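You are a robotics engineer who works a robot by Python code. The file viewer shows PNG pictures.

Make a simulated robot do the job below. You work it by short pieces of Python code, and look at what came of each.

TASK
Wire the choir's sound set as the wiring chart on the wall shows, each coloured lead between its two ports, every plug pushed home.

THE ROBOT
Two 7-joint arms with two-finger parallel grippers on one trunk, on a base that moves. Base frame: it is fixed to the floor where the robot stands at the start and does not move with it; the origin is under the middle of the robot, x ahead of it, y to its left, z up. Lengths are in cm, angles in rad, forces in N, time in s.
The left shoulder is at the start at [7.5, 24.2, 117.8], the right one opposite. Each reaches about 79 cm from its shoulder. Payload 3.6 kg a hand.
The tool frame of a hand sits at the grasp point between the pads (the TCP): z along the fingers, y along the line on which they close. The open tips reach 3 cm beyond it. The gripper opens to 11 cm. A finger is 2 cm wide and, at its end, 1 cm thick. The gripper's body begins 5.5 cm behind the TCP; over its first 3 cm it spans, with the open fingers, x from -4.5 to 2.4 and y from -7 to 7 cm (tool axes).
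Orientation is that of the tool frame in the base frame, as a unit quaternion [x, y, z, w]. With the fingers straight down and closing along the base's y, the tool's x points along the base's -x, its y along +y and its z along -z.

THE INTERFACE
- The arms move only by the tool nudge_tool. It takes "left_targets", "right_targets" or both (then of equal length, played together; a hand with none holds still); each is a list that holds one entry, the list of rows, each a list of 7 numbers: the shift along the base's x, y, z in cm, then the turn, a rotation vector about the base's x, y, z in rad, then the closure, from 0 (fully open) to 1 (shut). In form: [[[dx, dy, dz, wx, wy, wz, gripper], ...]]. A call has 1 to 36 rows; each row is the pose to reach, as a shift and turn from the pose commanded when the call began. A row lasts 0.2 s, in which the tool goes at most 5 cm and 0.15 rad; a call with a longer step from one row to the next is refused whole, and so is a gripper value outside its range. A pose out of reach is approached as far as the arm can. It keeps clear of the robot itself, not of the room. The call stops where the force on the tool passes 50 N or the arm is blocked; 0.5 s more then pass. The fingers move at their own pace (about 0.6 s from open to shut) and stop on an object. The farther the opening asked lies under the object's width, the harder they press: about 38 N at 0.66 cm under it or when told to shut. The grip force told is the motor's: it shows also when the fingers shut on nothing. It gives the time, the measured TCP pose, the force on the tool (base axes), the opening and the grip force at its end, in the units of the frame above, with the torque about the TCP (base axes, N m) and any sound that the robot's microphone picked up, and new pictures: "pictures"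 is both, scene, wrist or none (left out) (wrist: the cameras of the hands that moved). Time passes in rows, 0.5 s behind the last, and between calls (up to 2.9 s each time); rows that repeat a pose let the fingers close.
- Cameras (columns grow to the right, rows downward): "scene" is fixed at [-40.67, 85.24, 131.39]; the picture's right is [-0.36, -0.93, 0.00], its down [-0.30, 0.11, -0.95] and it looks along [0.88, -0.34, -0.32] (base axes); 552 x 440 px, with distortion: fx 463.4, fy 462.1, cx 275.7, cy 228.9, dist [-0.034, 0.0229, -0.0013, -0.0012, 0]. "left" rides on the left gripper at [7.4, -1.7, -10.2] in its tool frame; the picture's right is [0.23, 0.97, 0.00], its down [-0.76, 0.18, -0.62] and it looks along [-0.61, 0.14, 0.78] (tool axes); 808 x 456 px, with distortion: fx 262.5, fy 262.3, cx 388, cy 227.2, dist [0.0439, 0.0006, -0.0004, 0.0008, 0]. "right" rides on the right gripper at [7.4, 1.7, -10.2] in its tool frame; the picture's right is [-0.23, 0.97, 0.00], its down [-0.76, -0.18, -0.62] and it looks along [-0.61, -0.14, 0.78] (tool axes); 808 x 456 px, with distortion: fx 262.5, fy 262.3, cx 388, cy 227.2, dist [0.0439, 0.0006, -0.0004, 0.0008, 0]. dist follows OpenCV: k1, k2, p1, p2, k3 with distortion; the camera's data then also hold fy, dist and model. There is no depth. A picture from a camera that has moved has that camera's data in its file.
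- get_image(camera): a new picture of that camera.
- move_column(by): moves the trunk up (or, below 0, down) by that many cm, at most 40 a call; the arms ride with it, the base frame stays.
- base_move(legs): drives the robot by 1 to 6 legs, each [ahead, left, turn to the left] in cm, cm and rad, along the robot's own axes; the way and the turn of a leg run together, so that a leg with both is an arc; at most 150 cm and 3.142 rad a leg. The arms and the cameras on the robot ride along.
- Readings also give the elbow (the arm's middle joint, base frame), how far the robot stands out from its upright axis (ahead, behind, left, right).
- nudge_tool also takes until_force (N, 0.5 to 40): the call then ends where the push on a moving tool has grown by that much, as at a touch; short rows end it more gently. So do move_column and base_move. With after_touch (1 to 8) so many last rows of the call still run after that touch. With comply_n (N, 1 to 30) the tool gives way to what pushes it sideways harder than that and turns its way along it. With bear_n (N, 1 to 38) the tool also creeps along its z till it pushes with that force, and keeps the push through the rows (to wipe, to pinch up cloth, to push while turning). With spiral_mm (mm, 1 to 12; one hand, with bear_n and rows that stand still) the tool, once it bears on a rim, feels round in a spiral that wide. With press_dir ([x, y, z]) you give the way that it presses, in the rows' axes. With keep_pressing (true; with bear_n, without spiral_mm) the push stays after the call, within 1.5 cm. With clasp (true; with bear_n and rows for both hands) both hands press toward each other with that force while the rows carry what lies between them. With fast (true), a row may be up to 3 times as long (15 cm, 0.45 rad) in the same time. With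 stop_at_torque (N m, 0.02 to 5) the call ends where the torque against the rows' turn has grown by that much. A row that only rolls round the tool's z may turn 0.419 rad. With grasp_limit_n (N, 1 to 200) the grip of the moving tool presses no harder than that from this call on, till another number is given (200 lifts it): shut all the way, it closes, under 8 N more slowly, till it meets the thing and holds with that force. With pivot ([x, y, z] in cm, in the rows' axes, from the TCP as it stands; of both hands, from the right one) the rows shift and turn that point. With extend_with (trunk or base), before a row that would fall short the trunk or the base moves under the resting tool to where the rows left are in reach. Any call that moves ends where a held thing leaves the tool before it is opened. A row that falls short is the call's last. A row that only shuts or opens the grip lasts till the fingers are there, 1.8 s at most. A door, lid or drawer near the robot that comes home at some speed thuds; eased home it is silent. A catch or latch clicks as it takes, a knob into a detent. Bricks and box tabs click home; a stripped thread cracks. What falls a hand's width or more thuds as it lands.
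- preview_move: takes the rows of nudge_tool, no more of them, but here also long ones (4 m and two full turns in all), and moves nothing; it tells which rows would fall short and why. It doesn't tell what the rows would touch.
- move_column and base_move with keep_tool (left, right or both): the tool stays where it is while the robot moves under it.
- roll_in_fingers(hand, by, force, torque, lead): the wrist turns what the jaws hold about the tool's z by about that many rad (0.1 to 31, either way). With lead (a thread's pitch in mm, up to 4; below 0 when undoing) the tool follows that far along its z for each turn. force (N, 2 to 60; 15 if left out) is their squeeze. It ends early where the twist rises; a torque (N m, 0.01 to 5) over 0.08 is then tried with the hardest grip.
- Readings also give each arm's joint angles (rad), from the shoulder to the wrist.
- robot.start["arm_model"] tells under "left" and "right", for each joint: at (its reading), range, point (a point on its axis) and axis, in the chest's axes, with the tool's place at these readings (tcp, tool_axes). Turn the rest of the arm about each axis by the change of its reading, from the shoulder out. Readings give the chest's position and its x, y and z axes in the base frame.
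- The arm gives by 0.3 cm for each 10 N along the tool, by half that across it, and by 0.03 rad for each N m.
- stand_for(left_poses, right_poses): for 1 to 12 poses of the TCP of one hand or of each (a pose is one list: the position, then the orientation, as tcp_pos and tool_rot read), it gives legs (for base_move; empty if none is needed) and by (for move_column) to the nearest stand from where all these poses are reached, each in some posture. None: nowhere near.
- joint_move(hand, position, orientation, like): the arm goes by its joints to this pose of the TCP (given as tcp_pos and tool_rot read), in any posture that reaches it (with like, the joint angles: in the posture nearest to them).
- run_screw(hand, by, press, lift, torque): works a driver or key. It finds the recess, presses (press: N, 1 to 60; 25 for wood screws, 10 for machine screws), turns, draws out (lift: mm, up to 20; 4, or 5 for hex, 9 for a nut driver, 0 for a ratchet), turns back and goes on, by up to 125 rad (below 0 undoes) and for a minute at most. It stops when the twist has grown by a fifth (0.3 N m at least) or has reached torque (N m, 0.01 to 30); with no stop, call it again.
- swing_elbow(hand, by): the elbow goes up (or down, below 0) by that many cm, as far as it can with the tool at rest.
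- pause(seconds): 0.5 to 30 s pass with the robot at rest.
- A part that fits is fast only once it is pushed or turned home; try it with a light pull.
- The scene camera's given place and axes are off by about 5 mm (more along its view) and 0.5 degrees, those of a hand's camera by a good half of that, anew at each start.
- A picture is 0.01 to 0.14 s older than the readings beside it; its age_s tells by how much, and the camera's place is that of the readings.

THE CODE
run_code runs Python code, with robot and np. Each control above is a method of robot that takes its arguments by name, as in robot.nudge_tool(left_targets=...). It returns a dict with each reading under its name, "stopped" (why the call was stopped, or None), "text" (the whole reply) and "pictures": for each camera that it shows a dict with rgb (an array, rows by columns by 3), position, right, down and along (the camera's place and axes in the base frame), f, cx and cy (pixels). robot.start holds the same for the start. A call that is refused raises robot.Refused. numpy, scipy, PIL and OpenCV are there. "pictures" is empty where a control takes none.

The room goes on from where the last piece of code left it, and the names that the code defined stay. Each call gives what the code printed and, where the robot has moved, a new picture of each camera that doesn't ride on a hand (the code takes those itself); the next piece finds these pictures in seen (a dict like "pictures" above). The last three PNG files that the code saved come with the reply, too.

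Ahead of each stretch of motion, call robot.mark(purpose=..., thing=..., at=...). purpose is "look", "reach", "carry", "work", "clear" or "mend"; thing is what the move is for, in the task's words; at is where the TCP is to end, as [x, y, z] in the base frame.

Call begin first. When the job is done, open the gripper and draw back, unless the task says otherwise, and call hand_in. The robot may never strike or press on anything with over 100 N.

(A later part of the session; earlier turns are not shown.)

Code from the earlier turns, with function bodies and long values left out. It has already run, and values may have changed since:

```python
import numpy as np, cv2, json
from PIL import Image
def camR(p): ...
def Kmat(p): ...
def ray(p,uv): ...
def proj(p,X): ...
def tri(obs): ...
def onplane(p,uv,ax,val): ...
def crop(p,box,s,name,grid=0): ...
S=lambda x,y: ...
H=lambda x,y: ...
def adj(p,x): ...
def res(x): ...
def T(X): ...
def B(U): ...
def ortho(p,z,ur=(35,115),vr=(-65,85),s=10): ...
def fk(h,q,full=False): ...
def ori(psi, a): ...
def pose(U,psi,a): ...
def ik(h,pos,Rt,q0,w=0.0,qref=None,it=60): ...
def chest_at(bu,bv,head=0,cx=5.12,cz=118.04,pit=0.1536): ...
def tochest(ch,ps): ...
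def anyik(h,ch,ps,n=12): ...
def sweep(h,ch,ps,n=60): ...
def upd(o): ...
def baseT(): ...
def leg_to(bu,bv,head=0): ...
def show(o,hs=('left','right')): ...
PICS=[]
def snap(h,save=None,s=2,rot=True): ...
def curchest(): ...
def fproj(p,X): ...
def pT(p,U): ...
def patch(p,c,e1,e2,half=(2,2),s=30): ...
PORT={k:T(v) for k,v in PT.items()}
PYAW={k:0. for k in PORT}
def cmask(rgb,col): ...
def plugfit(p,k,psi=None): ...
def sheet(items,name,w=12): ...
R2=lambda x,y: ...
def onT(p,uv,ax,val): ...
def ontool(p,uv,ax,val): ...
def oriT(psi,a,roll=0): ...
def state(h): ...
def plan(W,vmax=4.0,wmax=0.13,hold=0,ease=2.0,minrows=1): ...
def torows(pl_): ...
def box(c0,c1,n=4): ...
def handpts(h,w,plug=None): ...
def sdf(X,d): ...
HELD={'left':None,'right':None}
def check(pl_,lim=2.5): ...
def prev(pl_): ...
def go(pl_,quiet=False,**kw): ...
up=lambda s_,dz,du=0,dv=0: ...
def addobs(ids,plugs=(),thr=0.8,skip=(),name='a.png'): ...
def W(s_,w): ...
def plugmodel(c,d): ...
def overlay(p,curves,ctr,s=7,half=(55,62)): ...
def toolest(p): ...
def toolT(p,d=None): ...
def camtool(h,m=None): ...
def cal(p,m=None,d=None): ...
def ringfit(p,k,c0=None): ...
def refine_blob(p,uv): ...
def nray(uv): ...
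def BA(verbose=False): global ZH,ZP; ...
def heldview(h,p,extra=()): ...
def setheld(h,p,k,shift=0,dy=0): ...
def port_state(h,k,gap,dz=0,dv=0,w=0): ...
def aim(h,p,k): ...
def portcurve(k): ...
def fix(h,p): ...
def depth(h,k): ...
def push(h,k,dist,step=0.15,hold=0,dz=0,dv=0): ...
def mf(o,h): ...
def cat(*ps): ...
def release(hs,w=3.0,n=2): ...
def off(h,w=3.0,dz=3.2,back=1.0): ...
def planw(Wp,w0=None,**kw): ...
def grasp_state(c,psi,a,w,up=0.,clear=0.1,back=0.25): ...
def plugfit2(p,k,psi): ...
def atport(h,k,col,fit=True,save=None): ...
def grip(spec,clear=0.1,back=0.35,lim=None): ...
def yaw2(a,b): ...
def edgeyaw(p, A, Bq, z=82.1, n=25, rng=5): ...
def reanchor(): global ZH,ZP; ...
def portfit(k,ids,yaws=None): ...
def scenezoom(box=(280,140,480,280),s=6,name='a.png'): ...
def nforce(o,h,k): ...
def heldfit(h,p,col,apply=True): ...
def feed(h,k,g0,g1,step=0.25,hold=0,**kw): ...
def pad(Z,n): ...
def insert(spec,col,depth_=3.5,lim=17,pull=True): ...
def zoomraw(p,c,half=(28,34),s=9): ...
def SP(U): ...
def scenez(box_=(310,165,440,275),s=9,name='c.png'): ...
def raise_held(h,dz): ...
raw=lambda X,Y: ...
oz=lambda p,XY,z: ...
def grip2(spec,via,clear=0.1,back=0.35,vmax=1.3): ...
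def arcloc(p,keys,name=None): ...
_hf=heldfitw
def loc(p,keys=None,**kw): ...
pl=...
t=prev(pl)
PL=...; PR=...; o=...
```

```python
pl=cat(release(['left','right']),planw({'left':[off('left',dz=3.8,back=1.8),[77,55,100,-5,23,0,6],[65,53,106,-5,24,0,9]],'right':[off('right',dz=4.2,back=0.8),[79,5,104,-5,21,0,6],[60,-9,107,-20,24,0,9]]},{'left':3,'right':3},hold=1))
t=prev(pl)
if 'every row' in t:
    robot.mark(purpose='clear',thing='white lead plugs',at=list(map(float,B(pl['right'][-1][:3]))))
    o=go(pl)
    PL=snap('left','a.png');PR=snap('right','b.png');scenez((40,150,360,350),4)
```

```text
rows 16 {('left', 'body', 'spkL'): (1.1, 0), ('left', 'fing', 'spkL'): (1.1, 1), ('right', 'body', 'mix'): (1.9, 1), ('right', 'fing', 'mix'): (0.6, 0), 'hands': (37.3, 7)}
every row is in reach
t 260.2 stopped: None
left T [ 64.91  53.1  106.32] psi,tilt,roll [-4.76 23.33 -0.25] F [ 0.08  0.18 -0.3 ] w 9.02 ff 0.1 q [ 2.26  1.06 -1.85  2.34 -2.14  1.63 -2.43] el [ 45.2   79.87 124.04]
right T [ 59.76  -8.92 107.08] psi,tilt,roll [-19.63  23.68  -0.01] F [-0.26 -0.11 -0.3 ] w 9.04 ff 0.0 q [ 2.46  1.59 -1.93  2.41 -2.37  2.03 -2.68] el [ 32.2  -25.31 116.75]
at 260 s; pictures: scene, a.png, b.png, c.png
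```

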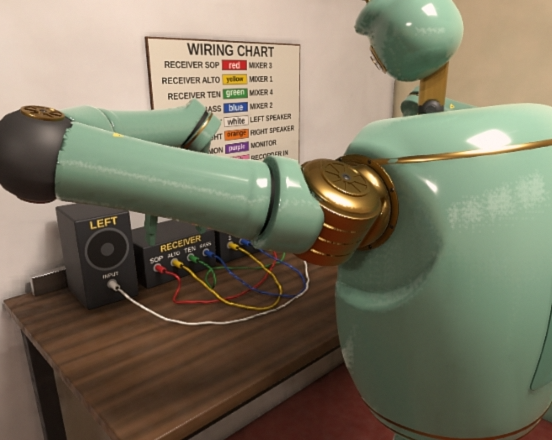

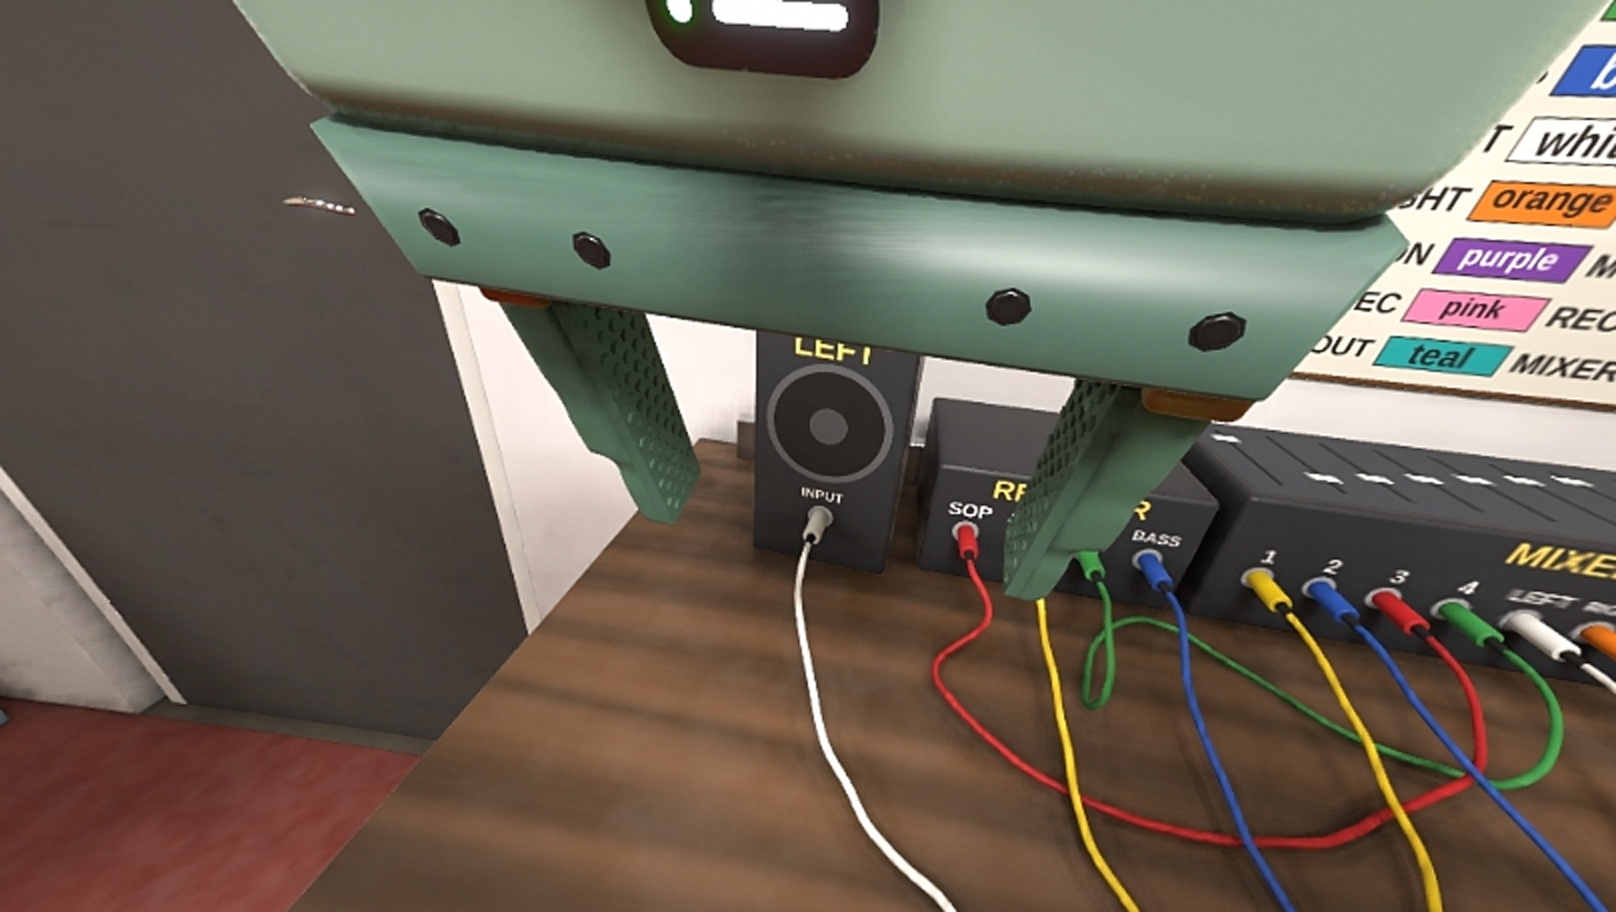

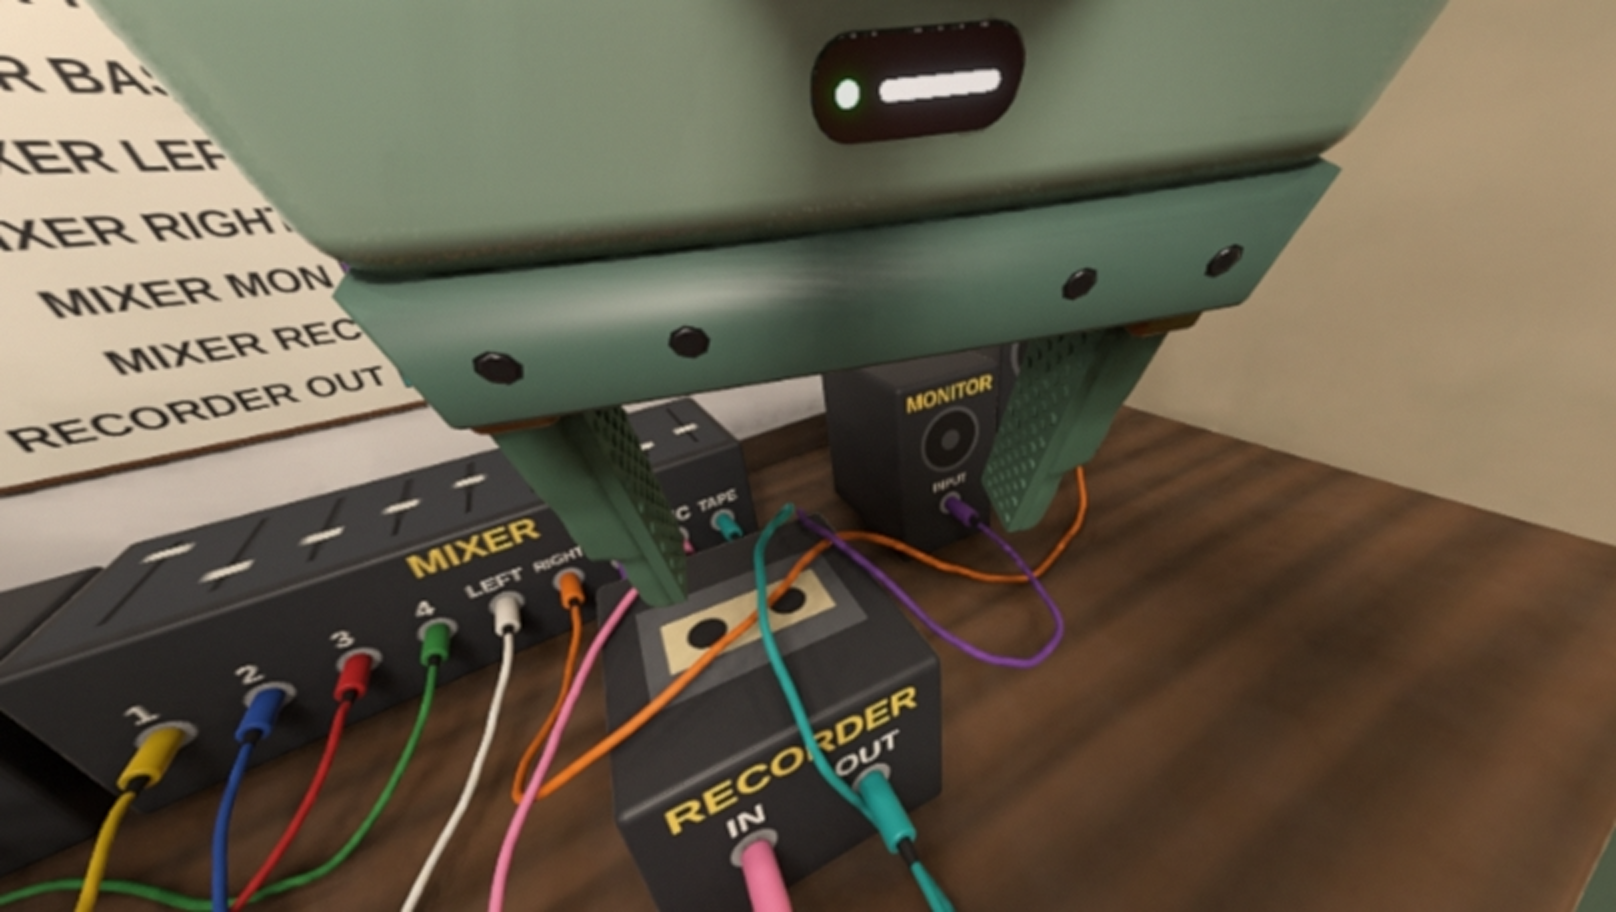

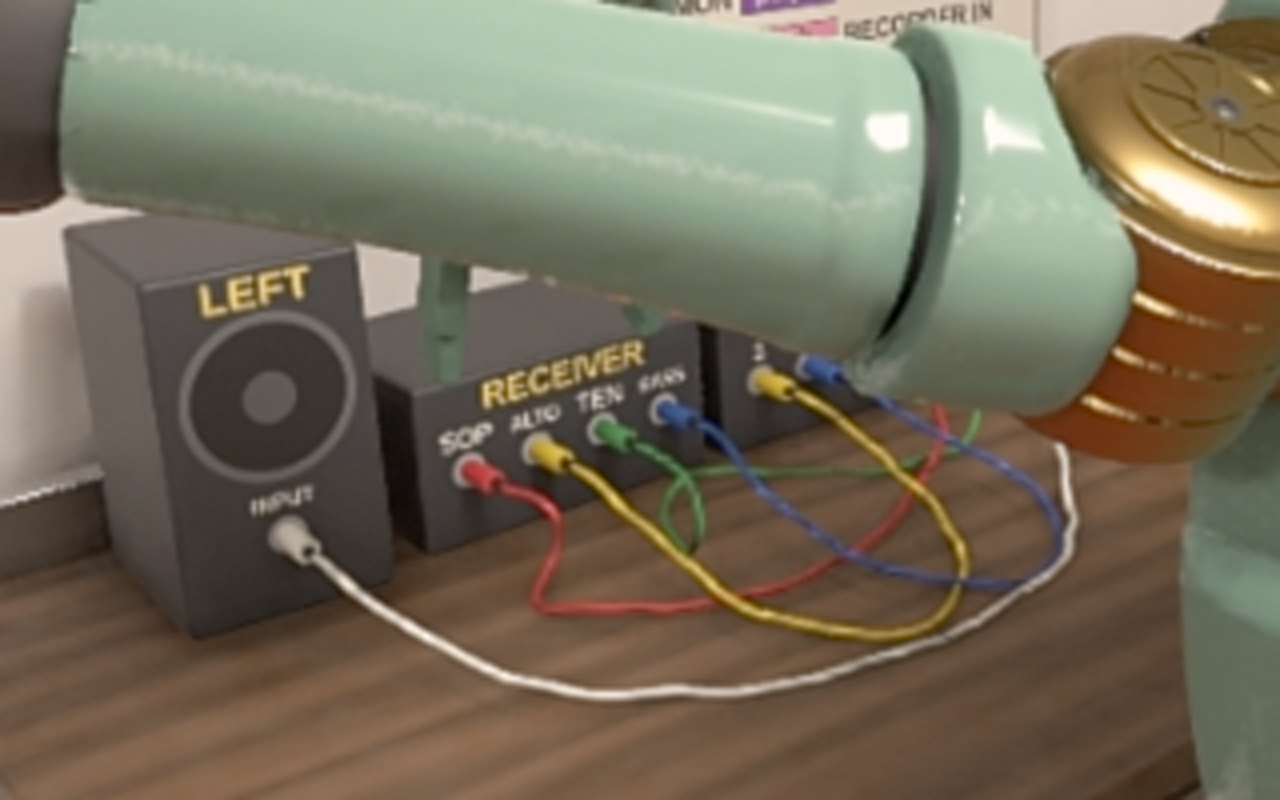

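```python
sc=[p for p in PICS if p['h']=='scene'];print([p['id'] for p in sc][-8:])
p0=robot.start['pictures']['scene'];p1_=sc[-4]
z=lambda p,b=(315,150,445,270),s=6:cv2.resize((255*(p['rgb']/255.)**0.65).astype('u1')[b[1]:b[3],b[0]:b[2]],None,fx=s,fy=s,interpolation=cv2.INTER_CUBIC)
Image.fromarray(np.hstack([z(p0),z(p1_)])).save('a.png')
ims=[]
for p in PICS[::-1]:
    if p['h']!='right': continue
    q=cal(p);X=B(PORT['spkR'])-q['position'];uv=pT(q,PORT['spkR'])[0]
    if X@q['along']>5 and 30<uv[0]<780 and 30<uv[1]<425 and len(ims)<12:
        y=np.radians(PYAW['spkR']);n=np.array([np.cos(y),np.sin(y),0])
        im=overlay(p,portcurve('spkR')[:1]+plugmodel(PORT['spkR']-1.55*n,n)[:1],PORT['spkR']-n,5,(38,30));cv2.putText(im,str(p['id']),(5,20),0,0.7,(255,255,0),2);ims.append(im)
while len(ims)%4: ims.append(ims[0]*0)
Image.fromarray(np.vstack([np.hstack(ims[i:i+4]) for i in range(0,len(ims),4)])).save('b.png');print(len(PICS))
```

```text
[94, 95, 96, 107, 130, 142, 143, 144]
145
at 260 s; pictures: a.png, b.png
```

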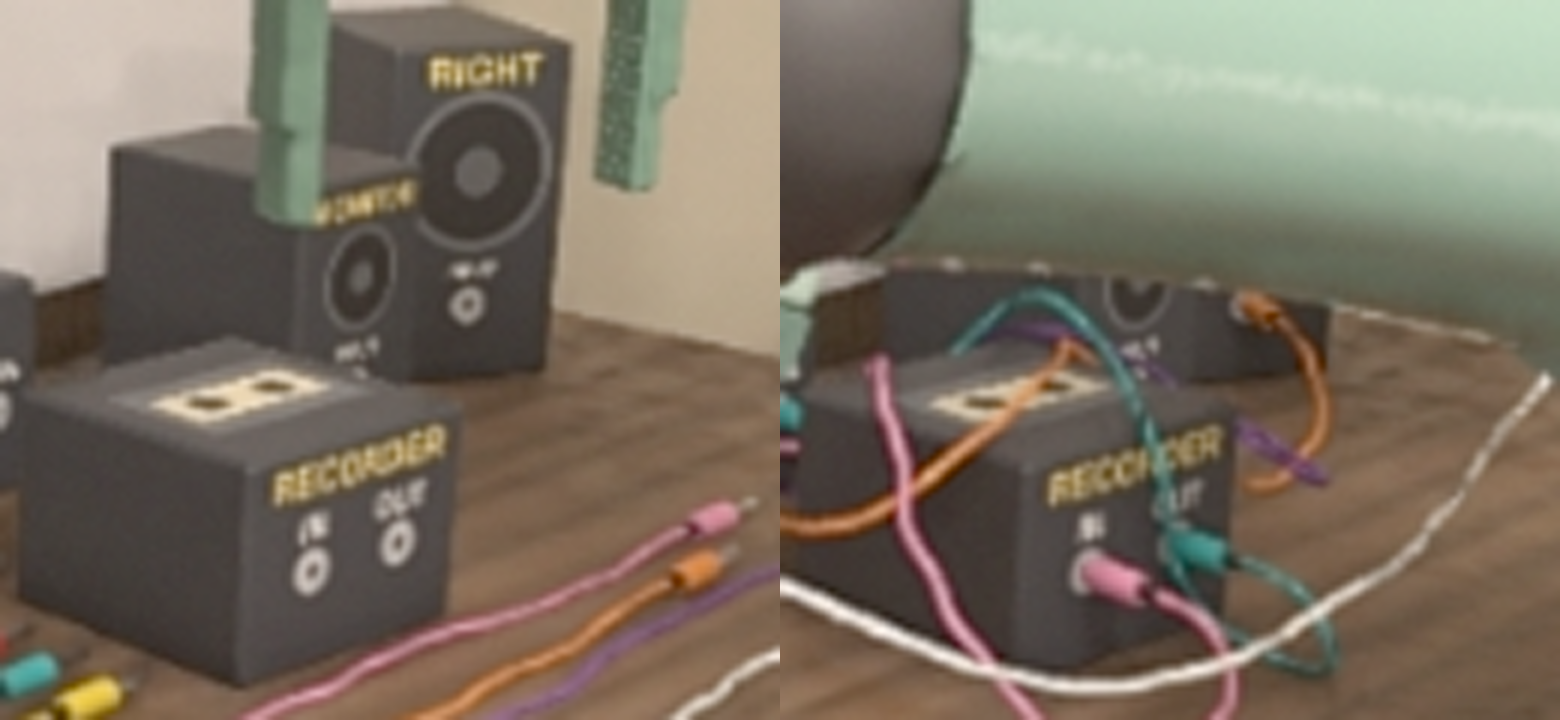

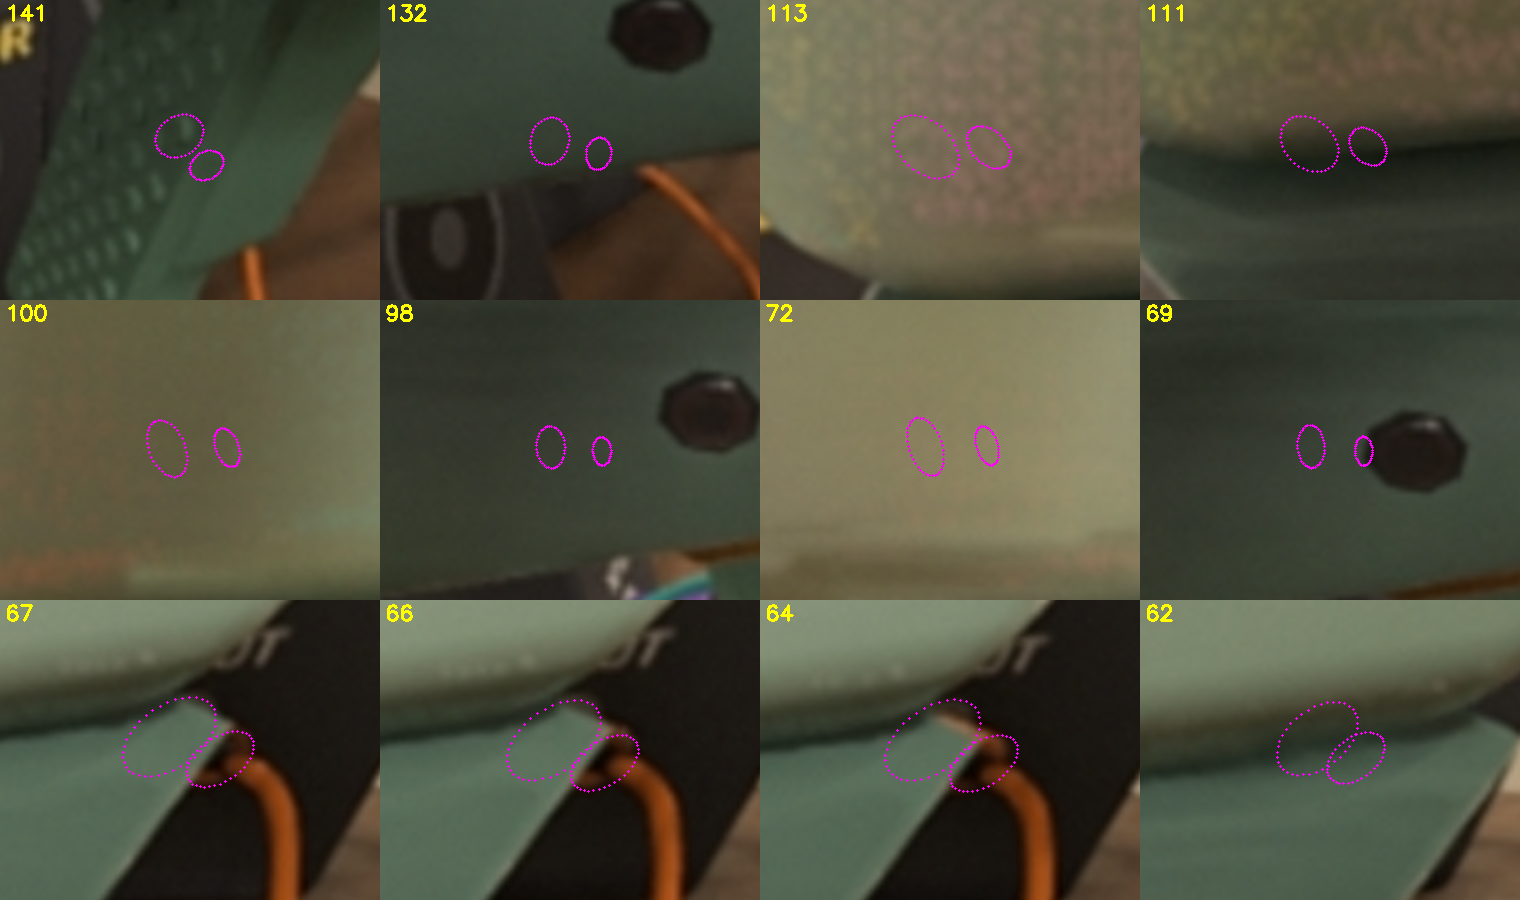

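Request:
hand_in()

```text
Handed in.
```

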